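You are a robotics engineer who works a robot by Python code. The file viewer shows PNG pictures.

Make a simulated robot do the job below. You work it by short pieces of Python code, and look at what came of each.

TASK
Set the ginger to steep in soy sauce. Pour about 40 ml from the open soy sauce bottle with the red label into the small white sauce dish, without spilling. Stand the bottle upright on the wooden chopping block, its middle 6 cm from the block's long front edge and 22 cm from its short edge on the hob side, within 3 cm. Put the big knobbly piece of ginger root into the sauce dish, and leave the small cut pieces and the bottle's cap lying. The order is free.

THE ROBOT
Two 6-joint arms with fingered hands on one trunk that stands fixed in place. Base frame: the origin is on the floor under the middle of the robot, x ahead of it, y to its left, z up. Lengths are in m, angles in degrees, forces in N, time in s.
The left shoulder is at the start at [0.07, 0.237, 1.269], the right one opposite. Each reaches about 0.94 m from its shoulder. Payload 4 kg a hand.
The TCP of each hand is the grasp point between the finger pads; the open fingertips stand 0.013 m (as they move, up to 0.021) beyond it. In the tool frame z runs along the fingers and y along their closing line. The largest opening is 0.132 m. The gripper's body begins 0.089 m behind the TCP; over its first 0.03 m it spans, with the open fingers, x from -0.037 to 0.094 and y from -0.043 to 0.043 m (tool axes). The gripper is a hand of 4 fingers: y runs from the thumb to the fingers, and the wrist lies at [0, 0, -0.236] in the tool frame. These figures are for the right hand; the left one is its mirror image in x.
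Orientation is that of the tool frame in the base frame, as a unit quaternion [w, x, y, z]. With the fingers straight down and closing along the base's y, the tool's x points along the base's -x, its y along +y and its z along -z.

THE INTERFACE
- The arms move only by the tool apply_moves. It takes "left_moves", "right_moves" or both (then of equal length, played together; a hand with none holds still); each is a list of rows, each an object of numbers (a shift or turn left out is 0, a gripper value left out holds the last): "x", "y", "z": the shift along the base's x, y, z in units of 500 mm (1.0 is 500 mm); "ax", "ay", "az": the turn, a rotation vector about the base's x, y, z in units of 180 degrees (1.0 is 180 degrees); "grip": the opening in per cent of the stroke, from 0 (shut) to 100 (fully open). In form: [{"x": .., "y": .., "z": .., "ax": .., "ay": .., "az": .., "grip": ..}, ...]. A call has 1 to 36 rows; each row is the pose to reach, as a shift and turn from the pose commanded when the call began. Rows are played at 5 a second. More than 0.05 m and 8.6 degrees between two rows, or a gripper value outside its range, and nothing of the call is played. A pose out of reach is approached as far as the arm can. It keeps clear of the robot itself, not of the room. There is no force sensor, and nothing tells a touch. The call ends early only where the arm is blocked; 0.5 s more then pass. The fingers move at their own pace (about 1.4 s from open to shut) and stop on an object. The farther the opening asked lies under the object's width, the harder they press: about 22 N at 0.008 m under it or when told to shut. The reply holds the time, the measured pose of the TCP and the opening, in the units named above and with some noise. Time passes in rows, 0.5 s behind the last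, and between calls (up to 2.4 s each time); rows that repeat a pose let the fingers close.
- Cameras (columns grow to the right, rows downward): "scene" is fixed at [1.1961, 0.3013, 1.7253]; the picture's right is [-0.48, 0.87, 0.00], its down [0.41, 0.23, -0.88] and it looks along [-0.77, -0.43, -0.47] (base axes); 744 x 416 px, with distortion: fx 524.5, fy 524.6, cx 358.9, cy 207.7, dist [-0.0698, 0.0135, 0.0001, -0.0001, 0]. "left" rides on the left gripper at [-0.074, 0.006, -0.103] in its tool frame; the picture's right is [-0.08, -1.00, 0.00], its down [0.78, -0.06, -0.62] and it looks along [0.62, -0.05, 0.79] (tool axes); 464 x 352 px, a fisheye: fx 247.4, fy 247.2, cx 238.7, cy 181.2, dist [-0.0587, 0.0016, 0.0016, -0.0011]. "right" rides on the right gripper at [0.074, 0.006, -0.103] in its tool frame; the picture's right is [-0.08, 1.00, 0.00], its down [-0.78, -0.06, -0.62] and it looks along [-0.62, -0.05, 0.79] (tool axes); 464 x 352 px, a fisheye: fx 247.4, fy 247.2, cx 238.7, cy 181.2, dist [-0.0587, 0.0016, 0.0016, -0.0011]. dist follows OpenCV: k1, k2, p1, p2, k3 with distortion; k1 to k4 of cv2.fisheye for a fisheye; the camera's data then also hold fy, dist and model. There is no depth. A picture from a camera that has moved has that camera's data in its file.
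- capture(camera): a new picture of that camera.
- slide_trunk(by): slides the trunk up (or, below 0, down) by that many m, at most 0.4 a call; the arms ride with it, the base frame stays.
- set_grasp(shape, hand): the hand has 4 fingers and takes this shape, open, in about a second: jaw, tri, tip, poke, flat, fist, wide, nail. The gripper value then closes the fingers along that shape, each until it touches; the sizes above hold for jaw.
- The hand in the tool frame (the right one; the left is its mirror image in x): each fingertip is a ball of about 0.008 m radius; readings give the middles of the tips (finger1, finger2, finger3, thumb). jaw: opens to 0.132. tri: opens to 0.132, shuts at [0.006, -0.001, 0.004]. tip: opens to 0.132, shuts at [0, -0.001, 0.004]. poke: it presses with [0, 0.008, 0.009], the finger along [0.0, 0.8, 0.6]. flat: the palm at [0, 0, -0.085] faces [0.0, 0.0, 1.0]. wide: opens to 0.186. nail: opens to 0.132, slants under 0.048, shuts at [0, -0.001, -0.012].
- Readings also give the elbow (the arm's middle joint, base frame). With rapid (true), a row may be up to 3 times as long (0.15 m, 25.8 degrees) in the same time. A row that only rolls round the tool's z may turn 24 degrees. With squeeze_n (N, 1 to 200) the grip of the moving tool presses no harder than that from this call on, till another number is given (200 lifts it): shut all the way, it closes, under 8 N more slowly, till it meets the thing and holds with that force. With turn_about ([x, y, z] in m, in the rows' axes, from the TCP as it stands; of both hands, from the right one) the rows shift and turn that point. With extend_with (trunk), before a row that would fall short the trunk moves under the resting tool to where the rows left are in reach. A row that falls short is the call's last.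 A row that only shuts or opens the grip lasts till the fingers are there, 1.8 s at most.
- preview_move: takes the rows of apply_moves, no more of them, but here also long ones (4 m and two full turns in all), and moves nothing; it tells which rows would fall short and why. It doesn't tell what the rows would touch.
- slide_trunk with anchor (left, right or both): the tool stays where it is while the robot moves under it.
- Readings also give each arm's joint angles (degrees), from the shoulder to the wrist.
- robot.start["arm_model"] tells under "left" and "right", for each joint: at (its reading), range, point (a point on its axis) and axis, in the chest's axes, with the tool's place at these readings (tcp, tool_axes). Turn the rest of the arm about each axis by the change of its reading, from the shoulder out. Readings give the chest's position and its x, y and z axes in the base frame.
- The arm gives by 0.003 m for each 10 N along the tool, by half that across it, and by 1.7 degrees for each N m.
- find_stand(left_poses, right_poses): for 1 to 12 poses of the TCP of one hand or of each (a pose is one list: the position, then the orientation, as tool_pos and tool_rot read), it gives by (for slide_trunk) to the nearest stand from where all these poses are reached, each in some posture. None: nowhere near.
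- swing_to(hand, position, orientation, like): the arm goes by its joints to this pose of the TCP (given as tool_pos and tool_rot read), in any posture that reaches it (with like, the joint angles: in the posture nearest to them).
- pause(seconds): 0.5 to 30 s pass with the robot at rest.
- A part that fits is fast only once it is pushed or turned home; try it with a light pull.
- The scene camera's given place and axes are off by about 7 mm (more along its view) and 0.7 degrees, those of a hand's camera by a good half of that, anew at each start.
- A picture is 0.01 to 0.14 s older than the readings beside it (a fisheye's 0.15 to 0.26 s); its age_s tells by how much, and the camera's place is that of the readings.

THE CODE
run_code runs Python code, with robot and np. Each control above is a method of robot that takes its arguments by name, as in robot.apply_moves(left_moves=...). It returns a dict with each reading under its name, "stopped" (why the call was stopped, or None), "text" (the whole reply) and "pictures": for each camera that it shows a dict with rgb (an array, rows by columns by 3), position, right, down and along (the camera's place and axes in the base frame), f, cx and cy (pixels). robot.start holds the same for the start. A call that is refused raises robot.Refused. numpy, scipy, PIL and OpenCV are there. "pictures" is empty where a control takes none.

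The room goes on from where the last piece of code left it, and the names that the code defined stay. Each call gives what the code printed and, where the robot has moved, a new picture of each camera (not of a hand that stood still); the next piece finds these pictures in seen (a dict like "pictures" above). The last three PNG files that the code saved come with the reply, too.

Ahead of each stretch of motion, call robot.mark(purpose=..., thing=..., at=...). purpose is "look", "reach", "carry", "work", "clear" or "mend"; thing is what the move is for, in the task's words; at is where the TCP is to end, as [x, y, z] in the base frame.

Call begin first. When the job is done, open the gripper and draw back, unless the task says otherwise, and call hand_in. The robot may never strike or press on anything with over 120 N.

Request:
begin()

```text
The code runs in /workdir/runs/start0.
time: 0.0
left_tool_pos: [0.4359, 0.3707, 1.2173]
left_tool_rot: [0.001, 0.002, 1.0, -0.001]
left_grip_width: 0.1319
left_shape: jaw
left_fingertips: [[-0.0231, 0.0737, 0.0043], [0.0, 0.074, 0.0048], [0.0233, 0.0743, 0.0044], [0.0006, -0.0762, 0.0039]]
left_joint angles: [-2.9, 146.7, 0.0, 114.9, -36.6, 66.5, -75.5]
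left_elbow: [0.1163, 0.4356, 1.5688]
right_tool_pos: [0.3801, -0.4401, 1.256]
right_tool_rot: [0.0, 0.0, 1.0, 0.0]
right_grip_width: 0.1321
right_shape: jaw
right_fingertips: [[0.0233, 0.0738, 0.0052], [0.0002, 0.074, 0.0054], [-0.0233, 0.0743, 0.0051], [-0.0001, -0.0748, 0.0044]]
right_joint angles: [14.5, 124.2, 0.0, 114.4, -53.2, 90.1, 110.0]
right_elbow: [0.0498, -0.5353, 1.4716]
trunk travel left (down, up): [-0.752, 0.188]
chest position: [0.0003, 0.0003, 1.2677]
chest axes: [[1.0, 0.0002, -0.0002], [-0.0002, 1.0, 0.0], [0.0002, 0.0, 1.0]]
at 0 s; pictures: scene, right, left
```

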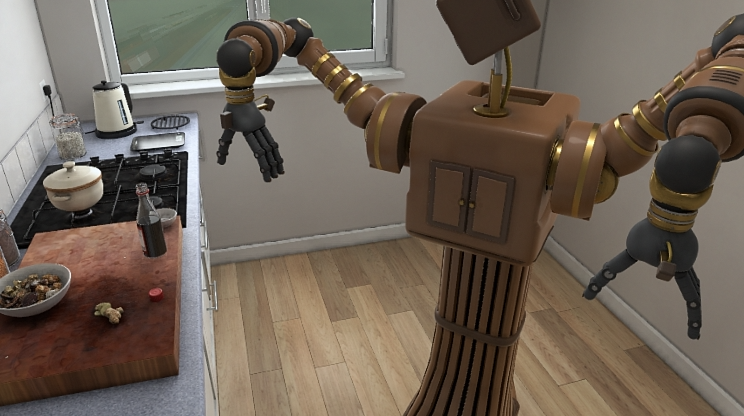

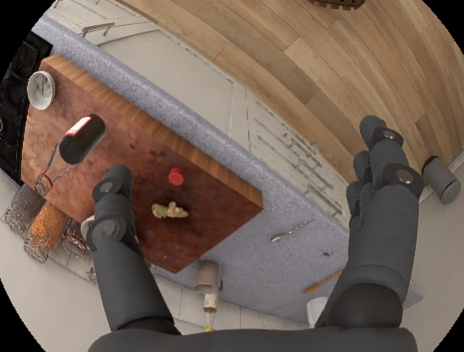

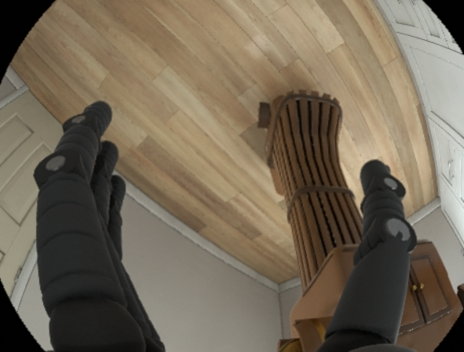

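```python
import cv2, json
from PIL import Image
S=robot.start
print(S.keys())
for k,p in S['pictures'].items():
    print(k,{a:(b if a!='rgb' else b.shape) for a,b in p.items()})
print(json.dumps(S['arm_model'],default=lambda x:np.array(x).tolist()))
def crop(p,box,s,name):
    im=Image.fromarray(p['rgb']).crop(box)
    im=im.resize((im.width*s,im.height*s),Image.BICUBIC); im.save(name)
crop(S['pictures']['scene'],(0,140,260,416),4,'a.png')
crop(S['pictures']['right'],(0,20,300,320),4,'b.png')
```

```text
dict_keys(['stopped', 'text', 'time', 'left_tool_pos', 'left_tool_rot', 'left_grip_width', 'left_shape', 'left_fingertips', 'left_joint angles', 'left_elbow', 'right_tool_pos', 'right_tool_rot', 'right_grip_width', 'right_shape', 'right_fingertips', 'right_joint angles', 'right_elbow', 'trunk travel left (down, up)', 'chest position', 'chest axes', 'pictures', 'arm_model'])
scene {'position': array([1.1961, 0.3013, 1.7253]), 'right': array([-0.4844,  0.8748,  0.    ]), 'down': array([ 0.4098,  0.2269, -0.8835]), 'along': array([-0.7729, -0.428 , -0.4684]), 'f': 524.5, 'cx': 358.9, 'cy': 207.7, 'fy': 524.6, 'dist': array([-0.0698,  0.0135,  0.0001, -0.0001,  0.    ]), 'model': 'radial', 'age_s': 0.042, 'rgb': (416, 744, 3)}
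right {'position': array([ 0.3059, -0.4337,  1.3583]), 'right': array([ 7.600e-02,  9.971e-01, -6.000e-04]), 'down': array([ 0.7849, -0.0594,  0.6167]), 'along': array([ 0.615 , -0.0473, -0.7871]), 'f': 247.4, 'cx': 238.7, 'cy': 181.2, 'fy': 247.2, 'dist': array([-0.0587,  0.0016,  0.0016, -0.0011]), 'model': 'fisheye', 'age_s': 0.191, 'rgb': (352, 464, 3)}
left {'position': array([0.5098, 0.3761, 1.3192]), 'right': array([ 0.0757, -0.9971,  0.002 ]), 'down': array([-0.7858, -0.0584,  0.6157]), 'along': array([-0.6138, -0.0482, -0.788 ]), 'f': 247.4, 'cx': 238.7, 'cy': 181.2, 'fy': 247.2, 'dist': array([-0.0587,  0.0016,  0.0016, -0.0011]), 'model': 'fisheye', 'age_s': 0.231, 'rgb': (352, 464, 3)}
{"left": {"at": [-2.94, 146.67, 0.0, 114.89, -36.64, 66.45, -75.54], "range": [[-66.0, 170.0], [-23.0, 147.0], [0.0, 0.0], [2.0, 144.0], [-164.0, 164.0], [-115.0, 115.0], [-172.0, 172.0]], "point": [[0.0697, 0.1638, 0.0003], [0.0697, 0.2367, 0.0003], [0.0743, 0.2958, 0.09], [0.1162, 0.4336, 0.2977], [0.2276, 0.4239, 0.2773], [0.4339, 0.3702, 0.185], [0.434, 0.3701, 0.13]], "axis": [[0.0, -1.0, 0.0], [0.9987, 0.0, -0.051], [0.0, 0.0, 0.0], [-0.028, 0.8356, -0.5487], [-0.888, 0.2312, 0.3975], [0.2514, 0.9679, -0.0013], [-0.0018, 0.0019, 1.0]], "slides": [false, false, false, false, false, false, false], "tcp": [0.4343, 0.3698, -0.0514], "tool_axes": [[-1.0, 0.0018, -0.0018], [0.0018, 1.0, -0.0019], [0.0018, -0.0019, -1.0]]}, "right": {"at": [14.51, 124.18, 0.0, 114.44, -53.24, 90.14, 110.01], "range": [[-66.0, 170.0], [-23.0, 147.0], [0.0, 0.0], [2.0, 144.0], [-164.0, 164.0], [-115.0, 115.0], [-172.0, 172.0]], "point": [[0.0697, -0.1638, 0.0003], [0.0697, -0.2367, 0.0003], [0.0545, -0.3257, 0.0587], [0.0495, -0.5332, 0.203], [0.1607, -0.5193, 0.2221], [0.3789, -0.4398, 0.2229], [0.379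, -0.4398, 0.1679]], "axis": [[0.0, -1.0, 0.0], [-0.968, 0.0, -0.2508], [0.0, 0.0, 0.0], [-0.2075, 0.5619, 0.8008], [0.9396, 0.3423, 0.0033], [-0.3423, 0.9396, -0.0006], [0.001, -0.0003, -1.0]], "slides": [false, false, false, false, false, false, false], "tcp": [0.3792, -0.4399, -0.0135], "tool_axes": [[-1.0, -0.0001, -0.001], [-0.0001, 1.0, -0.0003], [0.001, -0.0003, -1.0]]}}
at 0 s; pictures: a.png, b.png
```

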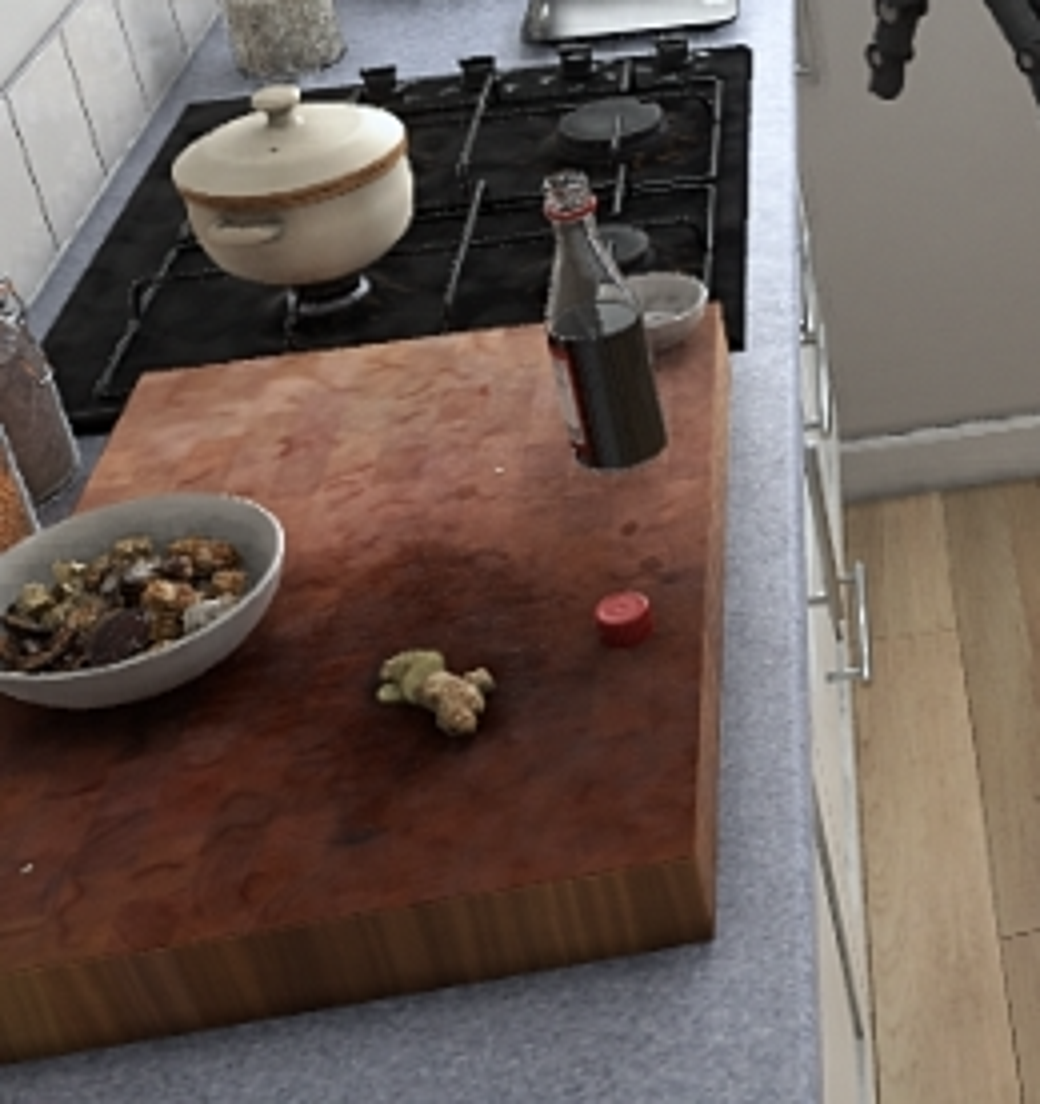

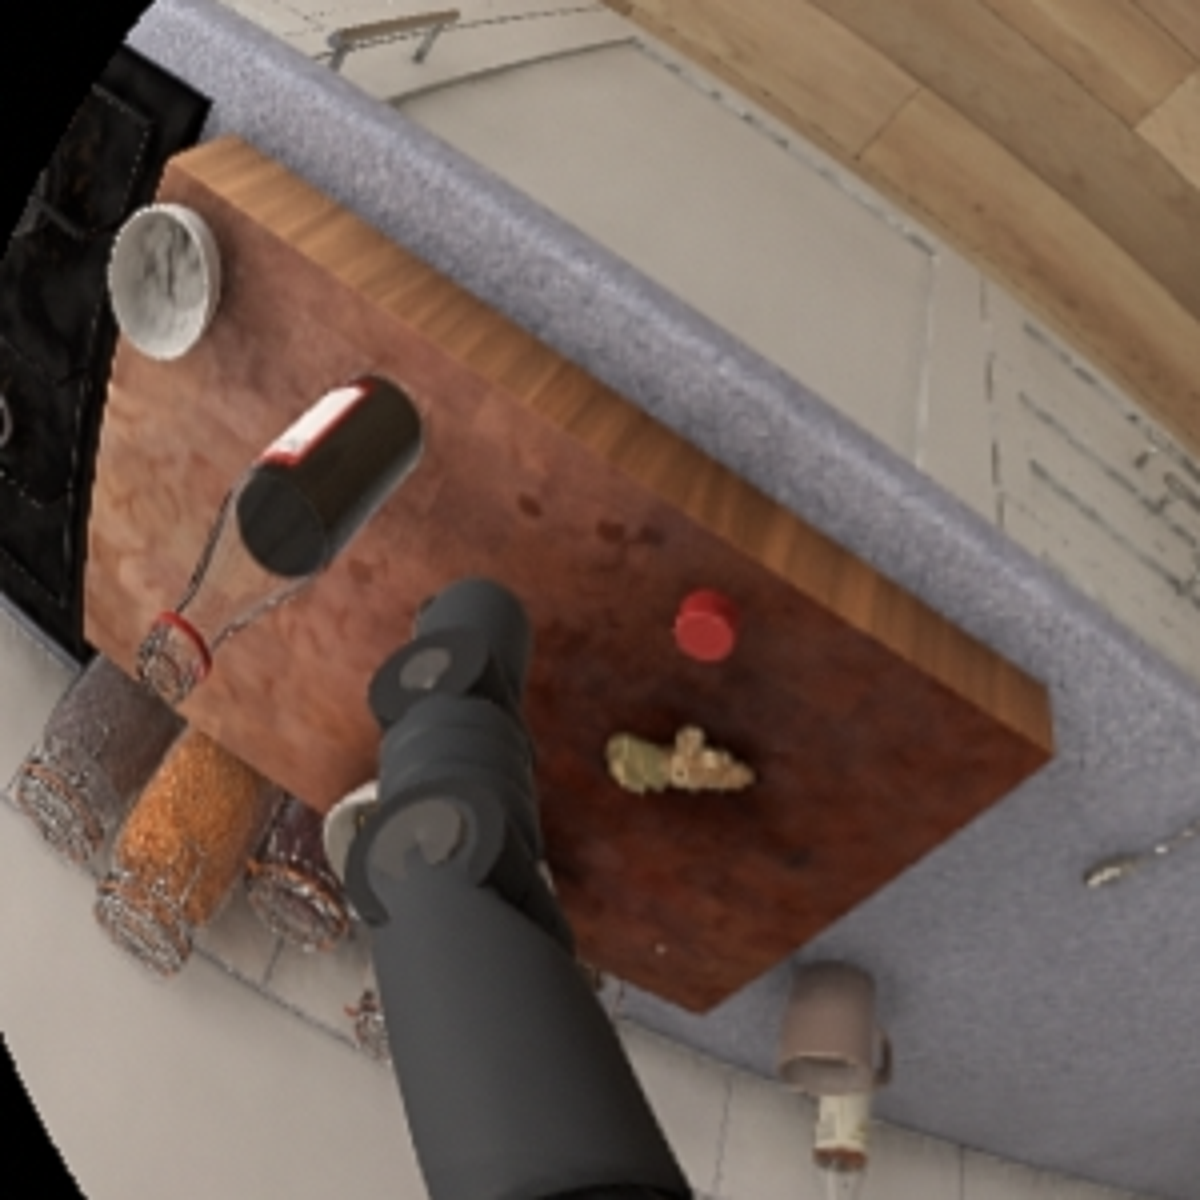

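```python
def ray(p,u,v):
    K=np.array([[p['f'],0,p['cx']],[0,p['fy'],p['cy']],[0,0,1.]])
    pt=np.array([[[u,v]]],float)
    if p['model']=='fisheye':
        n=cv2.fisheye.undistortPoints(pt,K,np.array(p['dist'],float))[0,0]
    else:
        n=cv2.undistortPoints(pt,K,np.array(p['dist'],float))[0,0]
    d=n[0]*np.array(p['right'])+n[1]*np.array(p['down'])+np.array(p['along'])
    return np.array(p['position']),d/np.linalg.norm(d)
def proj(p,P):
    P=np.atleast_2d(np.array(P,float))-p['position']
    c=np.stack([P@p['right'],P@p['down'],P@p['along']],1)
    K=np.array([[p['f'],0,p['cx']],[0,p['fy'],p['cy']],[0,0,1.]])
    if p['model']=='fisheye':
        r=np.hypot(c[:,0],c[:,1]); th=np.arctan2(r,c[:,2]); k=p['dist']
        td=th*(1+k[0]*th**2+k[1]*th**4+k[2]*th**6+k[3]*th**8)
        s=td/np.maximum(r,1e-9)
        return np.stack([p['f']*c[:,0]*s+p['cx'],p['fy']*c[:,1]*s+p['cy']],1)
    return cv2.projectPoints(c,np.zeros(3),np.zeros(3),K,np.array(p['dist'],float))[0][:,0]
def tri(*obs):
    A=np.zeros((3,3));b=np.zeros(3);R=[]
    for p,u,v in obs:
        o,d=ray(p,u,v);M=np.eye(3)-np.outer(d,d);A+=M;b+=M@o;R.append((o,M))
    X=np.linalg.solve(A,b)
    return X,[round(float(np.linalg.norm(M@(X-o))),4) for o,M in R]
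def onz(p,u,v,z):
    o,d=ray(p,u,v);return o+d*(z-o[2])/d[2]
def avg(cam,n=6):
    ps=[robot.capture(camera=cam)['pictures'][cam] for i in range(n)]
    p=dict(ps[-1]); p['rgb']=np.mean([q['rgb'].astype(float) for q in ps],0).round().astype(np.uint8)
    for k in ['position','right','down','along']: p[k]=np.mean([q[k] for q in ps],0)
    return p
def gcrop(p,box,s,name,pts=None,step=10,gain=1.0):
    im=p['rgb'][box[1]:box[3],box[0]:box[2]]
    if gain!=1: im=(255*(im/255.)**(1/gain)).astype(np.uint8)
    im=cv2.resize(im,None,fx=s,fy=s,interpolation=cv2.INTER_CUBIC)
    f=lambda u,v:(int(round((u-box[0]+.5)*s)),int(round((v-box[1]+.5)*s)))
    for u in range((box[0]//step+1)*step,box[2],step):
        x=f(u,0)[0]; cv2.line(im,(x,0),(x,8),(255,255,0),1); cv2.putText(im,str(u),(x-12,20),0,.4,(255,255,0),1)
    for v in range((box[1]//step+1)*step,box[3],step):
        y=f(0,v)[1]; cv2.line(im,(0,y),(8,y),(255,255,0),1); cv2.putText(im,str(v),(10,y+4),0,.4,(255,255,0),1)
    if pts is not None:
        for u,v in pts: cv2.circle(im,f(u,v),1,(0,255,0),-1)
    Image.fromarray(im).save(name)
np.set_printoptions(precision=4,suppress=True)
sc0=avg('scene'); r0=avg('right')
gcrop(sc0,(110,170,200,280),10,'a.png',gain=1.3)
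gcrop(sc0,(80,275,200,390),9,'b.png',gain=1.3)
gcrop(r0,(15,45,125,205),7,'c.png',gain=1.3)
```

```text
at 0 s; pictures: a.png, b.png, c.png
```

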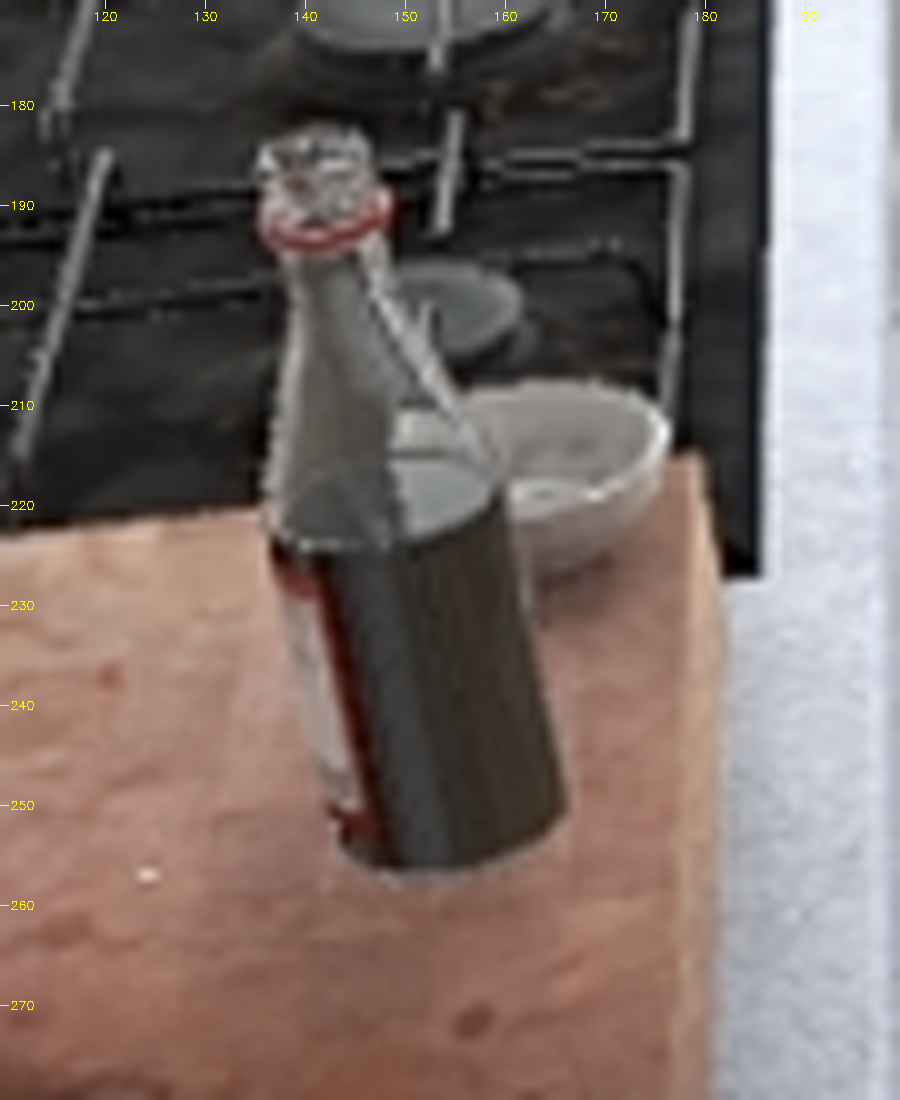

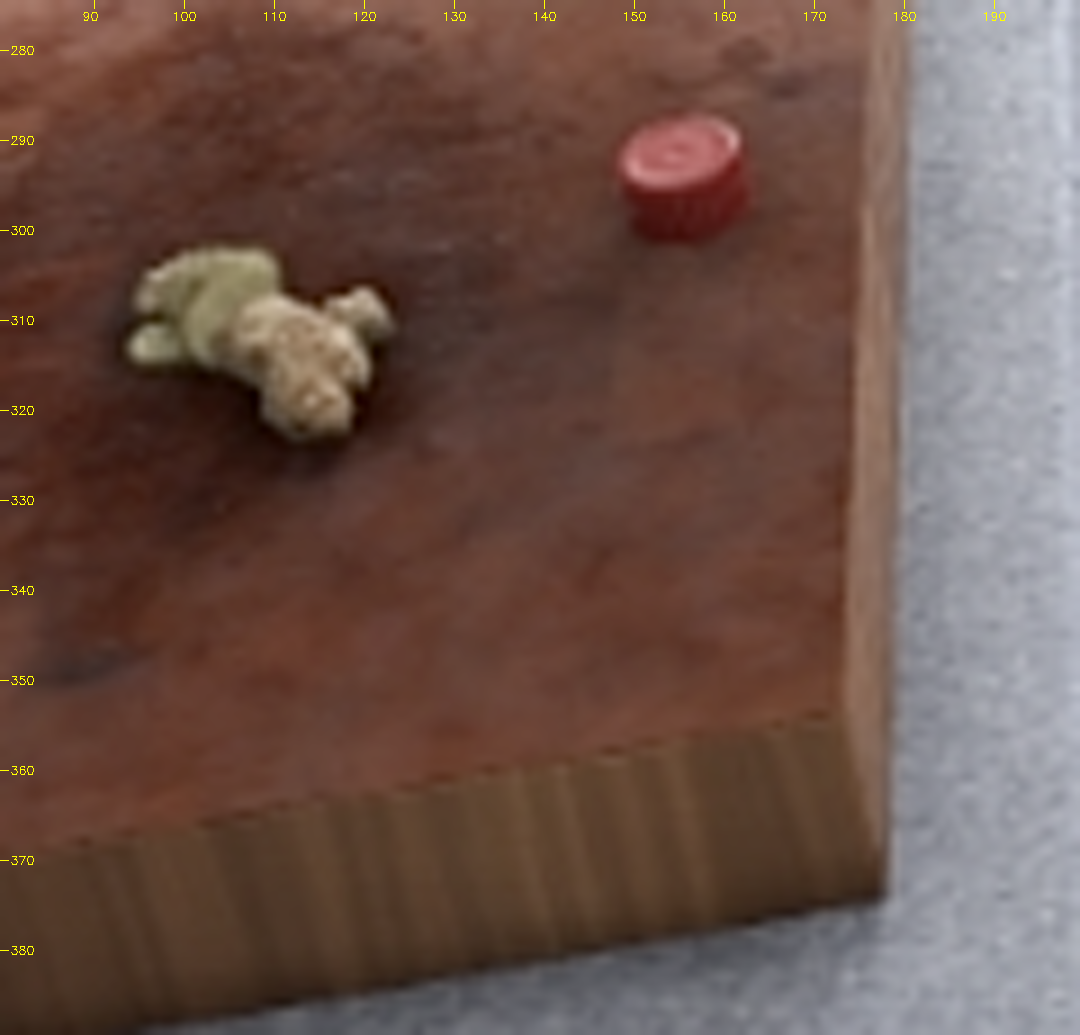

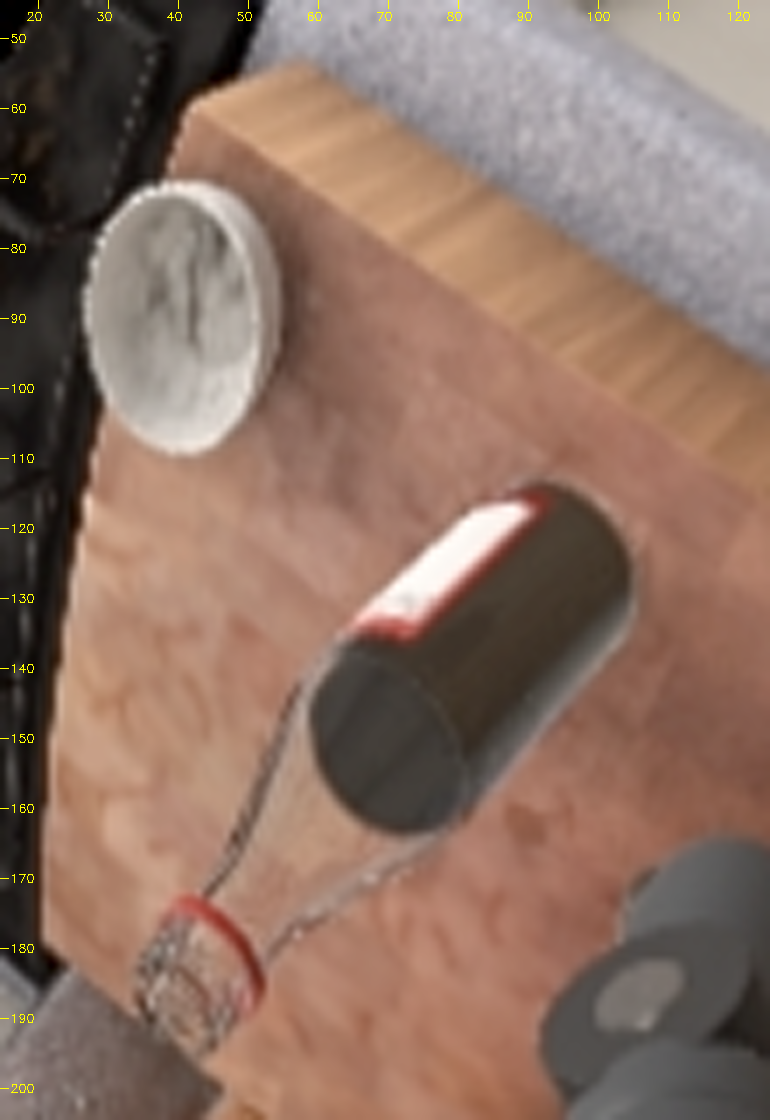

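```python
gcrop(r0,(140,155,275,280),8,'a.png',gain=1.3)
gcrop(r0,(145,190,195,228),22,'b.png',gain=1.3,step=5)
gcrop(sc0,(90,296,128,328),28,'c.png',gain=1.3,step=5)
print('corner hob',tri((sc0,178.5,215),(r0,42,60)))
print('corner near',tri((sc0,173.3,353.5),(r0,263,207)))
print('corner near bottom',tri((sc0,178,374.3),(r0,261.5,191)))
print('cap top',tri((sc0,155,291.5),(r0,175.5,178)))
print('mouth',tri((sc0,141,185),(r0,39.5,188.5)))
print('liq',tri((sc0,148.5,219.5),(r0,70,150.5)))
print('dish',tri((sc0,162,213.5),(r0,39.5,90.5)))
print('corner back hob',tri((sc0,35,233.3),(r0,20.5,179)))
```

```text
corner hob (array([ 0.2747, -0.8151,  0.9846]), [0.0032, 0.0032])
corner near (array([ 0.6865, -0.4106,  0.9699]), [0.0017, 0.0017])
corner near bottom (array([ 0.688 , -0.4098,  0.9135]), [0.0013, 0.0013])
cap top (array([ 0.5772, -0.5779,  0.9919]), [0.0024, 0.0024])
mouth (array([ 0.4462, -0.7248,  1.1729]), [0.0046, 0.0046])
liq (array([ 0.4455, -0.7238,  1.0762]), [0.0045, 0.0045])
dish (array([ 0.3329, -0.8122,  1.017 ]), [0.0043, 0.0043])
corner back hob (array([ 0.5503, -1.1039,  0.9775]), [0.0054, 0.0054])
at 0 s; pictures: a.png, b.png, c.png
```

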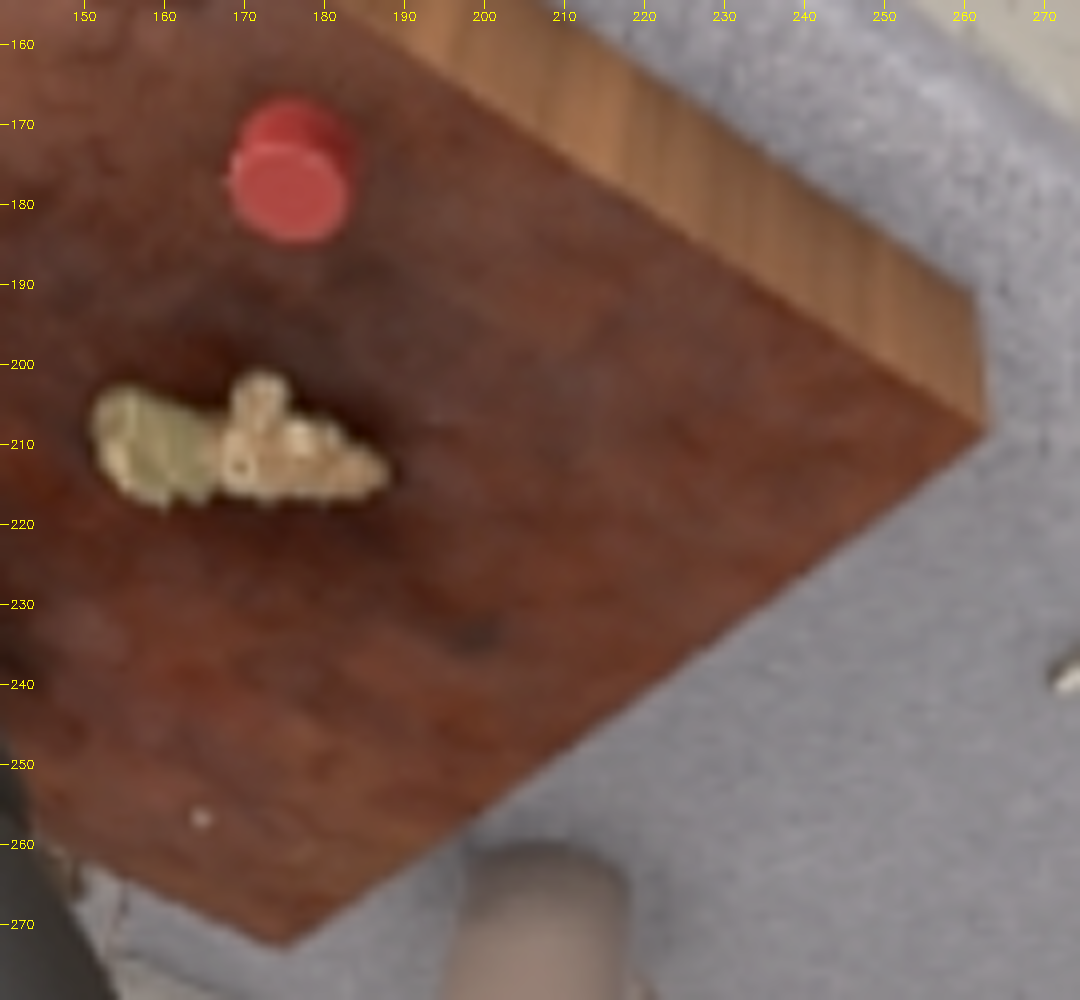

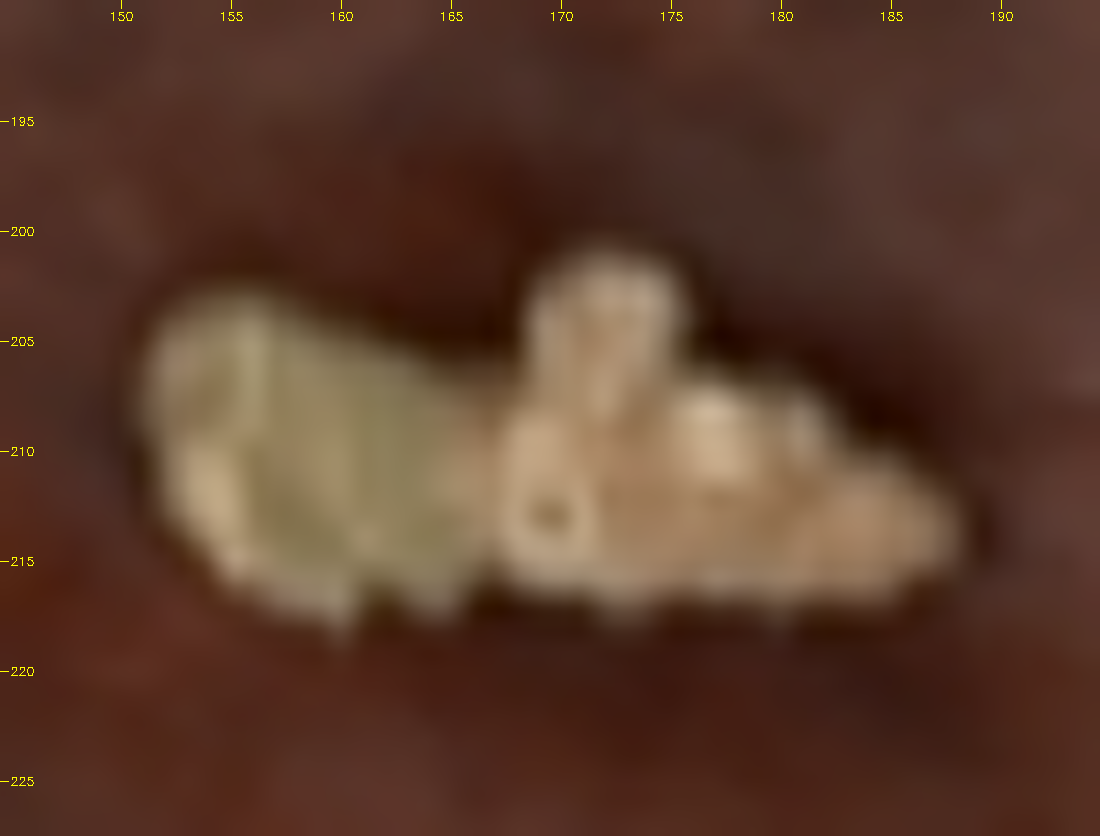

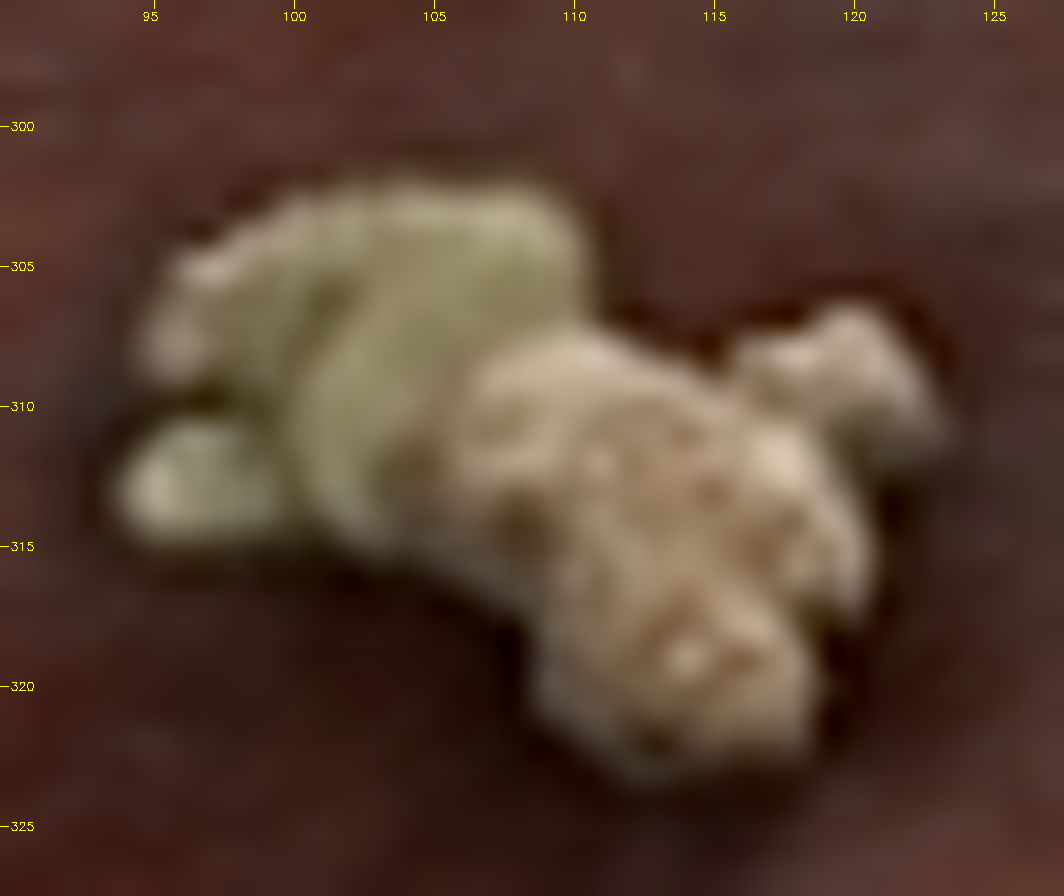

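```python
from scipy.spatial.transform import Rotation as Ro, Slerp
from scipy.optimize import least_squares
AM=S['arm_model']['right']
def fk(q,chest=np.array([0.0003,0.0003,1.2677])):
    R=np.eye(3);t=np.zeros(3);pts=[]
    for i in range(7):
        a=np.array(AM['axis'][i]);p=np.array(AM['point'][i])
        pts.append(R@p+t+chest)
        if np.linalg.norm(a)<.5: continue
        Ri=Ro.from_rotvec(a/np.linalg.norm(a)*np.radians(q[i]-AM['at'][i])).as_matrix()
        t=R@(p-Ri@p)+t;R=R@Ri
    return R@np.array(AM['tcp'])+t+chest,R@np.array(AM['tool_axes']).T,pts
lo=np.array([r[0] for r in AM['range']]);hi=np.array([r[1] for r in AM['range']]);ix=[0,1,3,4,5,6]
def ik(P,R,q0,dz=0):
    def f(x):
        q=np.zeros(7);q[ix]=x;p,r,_=fk(q)
        return np.r_[(p+[0,0,dz]-P)*5,Ro.from_matrix(r@R.T).as_rotvec()]
    s=least_squares(f,np.clip(np.array(q0,float)[ix],lo[ix]+.1,hi[ix]-.1),bounds=(lo[ix],hi[ix]))
    q=np.zeros(7);q[ix]=s.x;return q,np.linalg.norm(s.fun)
def allik(P,R,dz=0,n=25):
    out=[];rng=np.random.default_rng(0)
    for i in range(n):
        q,e=ik(P,R,rng.uniform(lo,hi+1e-9),dz)
        if e<2e-3 and not any(np.abs(q-o).max()<2 for o in out): out.append(q)
    return out
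def side(az,pitch=0,roll=0):
    a=np.radians(az);z=np.array([np.cos(a),np.sin(a),0]);x=np.array([0,0,1.]);y=np.cross(z,x)
    R=np.stack([x,y,z],1)
    return R@Ro.from_euler('y',-pitch,degrees=True).as_matrix()@Ro.from_euler('z',roll,degrees=True).as_matrix()
def quat(R):
    q=Ro.from_matrix(R).as_quat();return [float(q[3]),float(q[0]),float(q[1]),float(q[2])]
def rotm(q): return Ro.from_quat([q[1],q[2],q[3],q[0]]).as_matrix()
print(side(-90,20)[:,2], side(-90,0,-80)[:,0])
for az in (-50,-70,-90):
    print('grasp',az,[q.round() for q in allik(np.array([.446,-.724,1.04]),side(az))])
    a=np.radians(az);z=np.array([np.cos(a),np.sin(a),0])
    print(' pre',[q.round() for q in allik(np.array([.446,-.724,1.06])-z*.12,side(az))])
    R=side(az,0,-80);P=np.array([.333,-.812,1.06])-R[:,0]*.135
    print(' pour',P,[q.round() for q in allik(P,R)])
```

```text
[ 0.     -0.9397 -0.342 ] [0.9848 0.     0.1736]
grasp -50 []
 pre []
 pour [ 0.2312 -0.8975  1.0366] []
grasp -70 [array([ -25.,   73.,    0.,  109.,  -24.,  -89., -161.]), array([ -50.,  107.,    0.,  109.,    1.,  -96., -128.]), array([-25.,  73.,   0., 109., 156.,  89.,  19.])]
 pre [array([-26.,  63.,   0., 128., 145., 104.,   5.])]
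 pour [ 0.2081 -0.8575  1.0366] []
grasp -90 [array([ -63.,  133.,    0.,   98., -137.,   96.,   68.]), array([  1.,  47.,   0.,  98., 137.,  96.,  -6.]), array([ -63.,  133.,    0.,   98.,   43.,  -96., -112.])]
 pre [array([   4.,   29.,    0.,  111.,  -62., -100.,  158.]), array([  4.,  30.,   0., 111., 118., 100., -22.])]
 pour [ 0.2001 -0.812   1.0366] []
at 0 s; pictures: none, as the robot has not moved
```

```python
def marg(q): return np.min(np.minimum(q[ix]-lo[ix],hi[ix]-q[ix]))
for dz in (0,-0.1,-0.2,-0.3):
  for az in (-60,-75,-90):
   for pitch in (0,15):
    a=np.radians(az);z=np.array([np.cos(a),np.sin(a),0])
    R0=side(az,pitch)
    Rt=Ro.from_rotvec(-z*np.radians(80)).as_matrix()
    up=Rt@np.array([0,0,1.]);Pp=np.array([.333,-.812,1.06])-up*.135
    for q in allik(np.array([.446,-.724,1.04]),R0,dz,n=14):
        q1,e1=ik(np.array([.446,-.724,1.06])-z*.10,R0,q,dz)
        qq=q;ok=True;m=min(marg(q),marg(q1))
        for s in np.linspace(0,1,6)[1:]:
            qq,e=ik(np.array([.446,-.724,1.09])*(1-s)+Pp*s,Ro.from_rotvec(-z*np.radians(80*s)).as_matrix()@R0,qq,dz);m=min(m,marg(qq))
            ok&=e<2e-3
        if ok and e1<2e-3: print(dz,az,pitch,'m',round(m),q1.round(),q.round(),qq.round(),(fk(q)[2][3]+[0,0,dz]).round(2),(fk(qq)[2][3]+[0,0,dz]).round(2))
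```

```text
at 0 s; pictures: none, as the robot has not moved
```

```python
import time
t0=time.time()
res=[]
for dz in (0.17,0.08,0,-0.15):
  for az in (-60,-75,-90):
   for pitch in (0,20):
    a=np.radians(az);z=np.array([np.cos(a),np.sin(a),0])
    R0=side(az,pitch)
    for q in allik(np.array([.446,-.724,1.04]),R0,dz,n=12):
      q1,e1=ik(np.array([.446,-.724,1.06])-z*.08,R0,q,dz)
      if e1>2e-3: continue
      for name,yaw,tax in [('left',-90,-1),('left',-105,-1),('left',-120,-1),('right',-90,1),('right',-110,1),('right',-130,1),('pitch',-70,0),('pitch',-90,0),('pitch',-110,0)]:
        Ry=Ro.from_euler('z',yaw-az,degrees=True);z2=Ry.apply(z)
        ax=z2*tax if tax else np.cross([0,0,1],z2)
        up=Ro.from_rotvec(ax*np.radians(80)).apply([0,0,1.]);Pp=np.array([.333,-.812,1.07])-up*.135
        qq=q;ok=True;m=min(marg(q),marg(q1))
        for s in np.linspace(0,1,5)[1:]:
            qq,e=ik(np.array([.446,-.724,1.09])*(1-s)+Pp*s,(Ro.from_rotvec(ax*np.radians(80*s))*Ro.from_euler('z',(yaw-az)*s,degrees=True)).as_matrix()@R0,qq,dz);m=min(m,marg(qq))
            ok&=e<2e-3
            if not ok: break
        if ok and m>8: print(dz,az,pitch,name,yaw,'m',round(m),q1.round(),q.round(),qq.round(),(fk(q)[2][3]+[0,0,dz]).round(2),(fk(qq)[2][3]+[0,0,dz]).round(2))
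print(time.time()-t0)
```

```text
0.17 -60 0 right -90 m 12 [ -28.   43.    0.  103.  -58.  -70. -160.] [ -18.   44.    0.   87.  -58.  -60. -156.] [ 14.  35.   0.  54. -60. -70. -83.] [ 0.02 -0.48  1.18] [ 0.17 -0.44  1.16]
0.17 -75 0 left -90 m 11 [-14.  31.   0.  97. 119.  79.   8.] [ -8.  36.   0.  82. 122.  71.  15.] [-47.  63.   0.  91. 153.  91. -34.] [ 0.06 -0.45  1.15] [-0.03 -0.55  1.3 ]
0.17 -75 0 left -105 m 8 [-14.  31.   0.  97. 119.  79.   8.] [ -8.  36.   0.  82. 122.  71.  15.] [-32.  54.   0.  90. 152. 103. -47.] [ 0.06 -0.45  1.15] [-0.02 -0.53  1.24]
0.17 -75 0 right -90 m 36 [-14.  31.   0.  97. 119.  79.   8.] [ -8.  36.   0.  82. 122.  71.  15.] [ 14.  35.   0.  54. 120.  70.  97.] [ 0.06 -0.45  1.15] [ 0.17 -0.44  1.16]
0.17 -75 20 right -90 m 8 [-16.  43.   0. 108. 151.  86.   1.] [-11.  48.   0.  93. 156.  75.   4.] [ -4.  45.   0.  71. 130.  57.  99.] [ 0.05 -0.5   1.2 ] [ 0.08 -0.49  1.18]
0.17 -75 20 right -110 m 8 [-16.  43.   0. 108. 151.  86.   1.] [-11.  48.   0.  93. 156.  75.   4.] [ 17.  39.   0.  48. 125.  64.  97.] [ 0.05 -0.5   1.2 ] [ 0.18 -0.46  1.18]
0.17 -90 0 left -90 m 11 [  1.  24.   0.  85. 114.  88.   4.] [  4.  31.   0.  72. 119.  81.  11.] [-47.  63.   0.  91. 153.  91. -34.] [ 0.12 -0.42  1.13] [-0.03 -0.55  1.3 ]
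0.17 -90 0 left -105 m 12 [  1.  24.   0.  85. 114.  88.   4.] [  4.  31.   0.  72. 119.  81.  11.] [-32.  54.   0.  90. 152. 103. -47.] [ 0.12 -0.42  1.13] [-0.02 -0.53  1.24]
0.17 -90 0 right -90 m 27 [  1.  24.   0.  85. 114.  88.   4.] [  4.  31.   0.  72. 119.  81.  11.] [ 14.  35.   0.  54. 120.  70.  97.] [ 0.12 -0.42  1.13] [ 0.17 -0.44  1.16]
0.17 -90 20 right -110 m 15 [  0.  32.   0.  96. 142.  95.  -4.] [  1.  39.   0.  85. 149.  86.   1.] [ 17.  39.   0.  48. 125.  64.  97.] [ 0.11 -0.46  1.16] [ 0.18 -0.46  1.18]
0.08 -60 0 right -90 m 15 [ -39.   67.    0.  117.  -38.  -88. -155.] [ -28.   62.    0.  102.  -40.  -72. -157.] [  8.  44.   0.  72. -48. -78. -95.] [ 0.02 -0.55  1.18] [ 0.14 -0.48  1.1 ]
0.08 -60 0 right -110 m 15 [ -39.   67.    0.  117.  -38.  -88. -155.] [ -28.   62.    0.  102.  -40.  -72. -157.] [ 36.  38.   0.  36. -62. -80. -89.] [ 0.02 -0.55  1.18] [ 0.26 -0.45  1.14]
0.08 -90 0 right -90 m 21 [  0.  30.   0.  99. 120.  94.  -8.] [  1.  39.   0.  88. 129.  89.   1.] [  8.  44.   0.  72. 132.  78.  85.] [ 0.11 -0.46  1.07] [ 0.14 -0.48  1.1 ]
0.08 -90 0 right -110 m 21 [  0.  30.   0.  99. 120.  94.  -8.] [  1.  39.   0.  88. 129.  89.   1.] [ 36.  38.   0.  36. 118.  80.  91.] [ 0.11 -0.46  1.07] [ 0.26 -0.46  1.14]
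0 -90 0 right -90 m 14 [  3.  37.   0. 108. 126. 101. -17.] [  1.  47.   0.  98. 137.  96.  -6.] [  7.  52.   0.  83. 142.  84.  78.] [ 0.1  -0.5   1.03] [ 0.13 -0.52  1.05]
0 -90 0 right -110 m 14 [  3.  37.   0. 108. 126. 101. -17.] [  1.  47.   0.  98. 137.  96.  -6.] [ 31.  43.   0.  53. 126.  86.  78.] [ 0.1  -0.5   1.03] [ 0.23 -0.48  1.06]
-0.15 -90 20 right -130 m 14 [ -18.  127.    0.  117. -123.   99.   39.] [ -13.  109.    0.  108. -141.  100.   24.] [ -52.  126.    0.   63. -127.   83.  113.] [ 0.13 -0.58  1.22] [ 0.25 -0.53  1.22]
-0.15 -90 20 right -110 m 14 [ -18.  127.    0.  117.   57.  -99. -141.] [ -13.  109.    0.  108.   39. -100. -156.] [-28. 109.   0.  87.  22. -86. -73.] [ 0.13 -0.58  1.22] [ 0.15 -0.58  1.21]
-0.15 -90 20 right -130 m 14 [ -18.  127.    0.  117.   57.  -99. -141.] [ -13.  109.    0.  108.   39. -100. -156.] [-52. 126.   0.  63.  53. -83. -67.] [ 0.13 -0.58  1.22] [ 0.25 -0.53  1.22]
22.16664695739746
at 0 s; pictures: none, as the robot has not moved
```

```python
q0=np.array(S['right_joint angles'],float)
dz=0.17
qp,e=ik(np.array([.446,-.60,1.11]),side(-90),[1,24,0,85,114,88,4],dz);print(qp,e)
for s in np.linspace(0,1,11):
    p,R,pts=fk(q0*(1-s)+qp*s);print(round(s,1),(p+[0,0,dz]).round(3),R[:,2].round(2),R[:,0].round(2),(pts[5]+[0,0,dz]).round(2))
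print()
for dz in (0.17,0.185):
  for yaw in (-90,-97,-104):
    for h in (1.05,1.07):
      q=[-40,60,0,91,153,95,-40];o=[]
      for t in (60,70,80,88):
        R=side(yaw,0,-t);q,e=ik(np.array([.333,-.812,h])-R[:,0]*.135,R,q,dz);o.append((q.round(),round(e,3)))
      print(dz,yaw,h,o[0],o[2],o[3])
```

```text
[  0.2795  21.0915   0.      96.0235 110.9913  92.1624  -5.9207] 4.117673985139388e-15
0.0 [ 0.38  -0.44   1.424] [ 0.  0. -1.] [-1.  0. -0.] [ 0.38 -0.44  1.66]
0.1 [ 0.369 -0.369  1.409] [-0.11  0.43 -0.89] [-0.97 -0.23  0.01] [ 0.4  -0.47  1.62]
0.2 [ 0.359 -0.314  1.43 ] [-0.22  0.77 -0.6 ] [-0.91 -0.38 -0.15] [ 0.41 -0.5   1.57]
0.3 [ 0.353 -0.292  1.476] [-0.31  0.93 -0.18] [-0.85 -0.35 -0.39] [ 0.43 -0.51  1.52]
0.4 [ 0.356 -0.311  1.525] [-0.35  0.9   0.28] [-0.8  -0.13 -0.59] [ 0.44 -0.52  1.46]
0.5 [ 0.368 -0.366  1.556] [-0.34  0.66  0.67] [-0.76  0.23 -0.6 ] [ 0.45 -0.52  1.4 ]
0.6 [ 0.387 -0.447  1.551] [-0.28  0.27  0.92] [-0.72  0.58 -0.39] [ 0.45 -0.51  1.33]
0.7 [ 0.41  -0.532  1.499] [-0.2  -0.18  0.96] [-0.63  0.78  0.02] [ 0.46 -0.49  1.27]
0.8 [ 0.431 -0.599  1.399] [-0.11 -0.6   0.79] [-0.48  0.73  0.49] [ 0.46 -0.46  1.21]
0.9 [ 0.444 -0.626  1.263] [-0.04 -0.89  0.45] [-0.26  0.44  0.86] [ 0.45 -0.41  1.16]
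1.0 [ 0.446 -0.6    1.11 ] [ 0. -1.  0.] [-0. -0.  1.] [ 0.45 -0.36  1.11]

0.17 -90 1.05 (array([-31.,  47.,   0.,  77., 136.,  81., -21.]), np.float64(0.0)) (array([-42.,  57.,   0.,  88., 147.,  88., -37.]), np.float64(0.0)) (array([-47.,  63.,   0.,  91., 153.,  91., -42.]), np.float64(0.0))
0.17 -90 1.07 (array([-34.,  51.,   0.,  82., 140.,  83., -21.]), np.float64(0.0)) (array([-47.,  63.,   0.,  91., 153.,  91., -34.]), np.float64(0.0)) (array([-53.,  70.,   0.,  95., 160.,  95., -37.]), np.float64(0.0))
0.17 -97 1.05 (array([-26.,  44.,   0.,  77., 138.,  87., -25.]), np.float64(0.0)) (array([-36.,  54.,   0.,  88., 148.,  94., -43.]), np.float64(0.0)) (array([-40.,  58.,   0.,  91., 153.,  97., -48.]), np.float64(0.0))
0.17 -97 1.07 (array([-29.,  48.,   0.,  81., 141.,  89., -25.]), np.float64(0.0)) (array([-40.,  59.,   0.,  92., 153.,  97., -41.]), np.float64(0.0)) (array([-45.,  65.,   0.,  95., 159., 100., -45.]), np.float64(0.0))
0.17 -104 1.05 (array([-21.,  42.,   0.,  75., 138.,  92., -29.]), np.float64(0.0)) (array([-30.,  50.,   0.,  87., 148.,  99., -48.]), np.float64(0.0)) (array([-33.,  54.,   0.,  91., 152., 102., -54.]), np.float64(0.0))
0.17 -104 1.07 (array([-23.,  45.,   0.,  80., 142.,  95., -30.]), np.float64(0.0)) (array([-33.,  54.,   0.,  91., 152., 102., -47.]), np.float64(0.0)) (array([-37.,  59.,   0.,  94., 157., 105., -52.]), np.float64(0.0))
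0.185 -90 1.05 (array([-28.,  44.,   0.,  74., 133.,  79., -20.]), np.float64(0.0)) (array([-39.,  53.,   0.,  85., 143.,  86., -38.]), np.float64(0.0)) (array([-43.,  58.,   0.,  88., 148.,  89., -44.]), np.float64(0.0))
0.185 -90 1.07 (array([-31.,  48.,   0.,  78., 137.,  81., -21.]), np.float64(0.0)) (array([-43.,  58.,   0.,  89., 148.,  89., -36.]), np.float64(0.0)) (array([-48.,  64.,   0.,  92., 154.,  92., -41.]), np.float64(0.0))
0.185 -97 1.05 (array([-24.,  42.,   0.,  73., 135.,  85., -24.]), np.float64(0.0)) (array([-34.,  51.,   0.,  85., 145.,  92., -43.]), np.float64(0.0)) (array([-37.,  55.,   0.,  89., 149.,  94., -50.]), np.float64(0.0))
0.185 -97 1.07 (array([-27.,  45.,   0.,  78., 139.,  87., -25.]), np.float64(0.0)) (array([-37.,  55.,   0.,  89., 149.,  94., -42.]), np.float64(0.0)) (array([-41.,  60.,   0.,  92., 154.,  97., -48.]), np.float64(0.0))
0.185 -104 1.05 (array([-19.,  40.,   0.,  72., 136.,  90., -28.]), np.float64(0.0)) (array([-28.,  47.,   0.,  84., 145.,  97., -48.]), np.float64(0.0)) (array([-31.,  51.,   0.,  88., 149., 100., -55.]), np.float64(0.0))
0.185 -104 1.07 (array([-21.,  43.,   0.,  76., 139.,  93., -29.]), np.float64(0.0)) (array([-31.,  51.,   0.,  88., 149., 100., -47.]), np.float64(0.0)) (array([-34.,  55.,   0.,  91., 153., 103., -54.]), np.float64(0.0))
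at 0 s; pictures: none, as the robot has not moved
```

```python
from scipy.optimize import minimize
dz=0.18
qp,e=ik(np.array([.446,-.60,1.11]),side(-90),[1,24,0,85,114,88,4],dz);print(qp,e)
def plen(qa,qb,n=8):
    F=[fk(qa+(qb-qa)*s)[:2] for s in np.linspace(0,1,n+1)]
    return sum(np.linalg.norm(F[i+1][0]-F[i][0]) for i in range(n)),sum(Ro.from_matrix(F[i+1][1]@F[i][1].T).magnitude() for i in range(n))
def cost(x):
    q=np.zeros(7);q[ix]=x;a=plen(q0,q,5);b=plen(q,qp,5);return a[0]+b[0]+0.15*(a[1]+b[1])
print('direct',plen(q0,qp))
for x0 in ([8,80,105,-53,0,110],[8,70,105,111,0,-30],[8,70,105,30,20,50],[8,70,105,111,-20,-30]):
    r=minimize(cost,x0,method='Powell',options=dict(maxfev=500,xtol=.5,ftol=1e-3));q=np.zeros(7);q[ix]=r.x
    print(q.round(),r.fun,plen(q0,q),plen(q,qp),fk(q)[0]+[0,0,dz],fk(q)[1][:,2])
print('ginger tip',tri((sc0,114,319),(r0,185.5,213)))
print('knob',tri((sc0,120.5,309),(r0,172,203.5)))
print('eye',tri((sc0,107.5,310.5),(r0,169.5,213)))
```

```text
[  0.2702  20.5267   0.      94.4714 110.4755  91.5646  -4.4775] 2.513204139309992e-09
direct (np.float64(0.8998320610007289), 5.261263512298907)
[-14.  83.   0. 122. -42.   3.  93.] 1.6576347416967847 (np.float64(0.30436712724845116), 1.6031824436698638) (np.float64(0.6280516641379085), 3.3700148078406857) [ 0.5853 -0.3096  1.3035] [ 0.813   0.5567 -0.171 ]
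[ 10.  47.   0.  51.  12. 118.  50.] 1.2745036663810008 (np.float64(0.23164604997378122), 2.737243452014193) (np.float64(0.27753466747944183), 2.4071728594389876) [ 0.422  -0.5394  1.2866] [0.0469 0.5783 0.8145]
[  6.  50.   0.  49.  14. 117.  51.] 1.2739313856347252 (np.float64(0.25125129987814804), 2.6955128126268364) (np.float64(0.2623719298294129), 2.416824156465095) [ 0.4118 -0.5609  1.2756] [0.139  0.5871 0.7975]
[  9.  46.   0.  50.  15. 118.  50.] 1.2748273327068025 (np.float64(0.2435703296126714), 2.793318187098331) (np.float64(0.2665085265608006), 2.348078552476278) [ 0.4203 -0.545   1.282 ] [0.0575 0.5332 0.844 ]
ginger tip (array([ 0.685 , -0.5856,  0.9827]), [0.0058, 0.0058])
knob (array([ 0.6533, -0.6075,  0.9813]), [0.003, 0.003])
eye (array([ 0.6766, -0.6191,  0.9878]), [0.0039, 0.0039])
at 0 s; pictures: none, as the robot has not moved
```

```python
def pourR(beta,t,phi,pitch=0):
    # mouth toward azimuth beta, tilt t, phi 0 = hand level pouring to its left, 90 = hand from above
    return side(beta-90,0,-t)@Ro.from_euler('x',phi,degrees=True).as_matrix()@Ro.from_euler('y',-pitch,degrees=True).as_matrix()
print(pourR(0,80,90)[:,2],pourR(0,80,-90)[:,2])
t0=time.time()
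for dz in (-0.2,-0.3,-0.4,-0.5):
    for az in (-60,-75,-90):
        for pitch in (0,10):
            q,e=ik(np.array([.446,-.724,1.04]),side(az,pitch),[-10,120,0,105,-130,90,30],dz)
            a=np.radians(az);z=np.array([np.cos(a),np.sin(a),0])
            q1,e1=ik(np.array([.446,-.724,1.08])-z*.09,side(az,pitch),q,dz)
            if e<2e-3: print('G',dz,az,pitch,q.round(),round(marg(q)),q1.round(),round(e1,3))
    for beta in (0,-20,-40,-60):
        for phi in (0,-30,-60,-90):
            R=pourR(beta,80,phi);q,e=ik(np.array([.333,-.812,1.06])-R[:,0]*.135,R,[-10,120,0,100,-100,90,30],dz)
            if e<2e-3: print('  P',dz,beta,phi,R[:,2].round(2),q.round(),round(marg(q)))
print(time.time()-t0)
```

```text
[ 0.1736 -0.     -0.9848] [-0.1736 -0.      0.9848]
G -0.2 -90 0 [ -20.  112.    0.  110. -157.  108.   28.] 7 [ -22.  133.    0.  119. -133.  111.   42.] 0.0
G -0.2 -90 10 [ -13.  111.    0.  110. -148.  105.   23.] 10 [ -16.  133.    0.  118. -125.  104.   38.] 0.0
G -0.3 -90 0 [  -7.  115.    0.  109. -154.  107.   15.] 8 [ -10.  137.    0.  116. -130.  107.   29.] 0.0
G -0.3 -90 10 [  -4.  119.    0.  107. -140.  102.   14.] 13 [  -6.  139.    0.  113. -119.  101.   26.] 0.0
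G -0.4 -75 10 [  18.  112.    0.  108. -144.   94.  -10.] 20 [  16.  132.    0.  116. -125.   94.    2.] 0.0
G -0.4 -90 0 [  -2.  126.    0.  103. -143.  101.    9.] 14 [  -3.  145.    0.  108. -124.  100.   18.] 0.0
G -0.4 -90 10 [  -1.  130.    0.   99. -129.   96.    8.] 17 [  -1.  147.    0.  104. -113.   95.   14.] 0.013
G -0.5 -60 0 [  35.  104.    0.  106. -150.   80.  -31.] 14 [  35.  123.    0.  115. -134.   83.  -20.] 0.0
G -0.5 -60 10 [  27.  120.    0.  100. -129.   75.  -26.] 27 [  31.  133.    0.  108. -117.   78.  -21.] 0.0
G -0.5 -75 0 [  14.  126.    0.  102. -142.   85.   -7.] 21 [  16.  142.    0.  108. -126.   86.   -1.] 0.0
G -0.5 -75 10 [  12.  132.    0.   96. -125.   81.  -10.] 15 [  15.  147.    0.  102. -111.   82.   -6.] 0.0
G -0.5 -90 0 [  -0.  138.    0.   93. -132.   92.    3.] 9 [   4.  147.    0.  102. -126.   93.    6.] 0.114
G -0.5 -90 10 [  -1.  141.    0.   87. -119.   88.   -2.] 6 [   7.  147.    0.   99. -117.   89.    1.] 0.183
3.5635714530944824
at 0 s; pictures: none, as the robot has not moved
```

```python
for dz in (-0.2,-0.3,-0.4,-0.5):
    for beta in (0,-20,-40,-60):
        for phi in (0,20,40,60,90):
            R=pourR(beta,80,phi);q,e=ik(np.array([.333,-.812,1.06])-R[:,0]*.135,R,[-10,120,0,100,-100,90,30],dz)
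            if e<2e-3: print('  P',dz,beta,phi,R[:,2].round(2),q.round(),round(marg(q)),(fk(q)[2][3]+[0,0,dz]).round(2))
```

```text
P -0.5 0 40 [ 0.11 -0.77 -0.63] [  42.  121.    0.   78. -117.  105. -128.] 10 [-0.03 -0.54  0.93]
  P -0.5 0 60 [ 0.15 -0.5  -0.85] [  23.  131.    0.   49.  -90.  105. -138.] 10 [ 0.01 -0.51  1.  ]
  P -0.5 -20 40 [-0.16 -0.76 -0.63] [  31.  128.    0.   81. -115.  114. -105.] 1 [-0.01 -0.52  0.97]
  P -0.5 -20 60 [-0.03 -0.52 -0.85] [  22.  133.    0.   60.  -93.  112. -112.] 3 [ 0.01 -0.5   1.01]
at 0 s; pictures: none, as the robot has not moved
```

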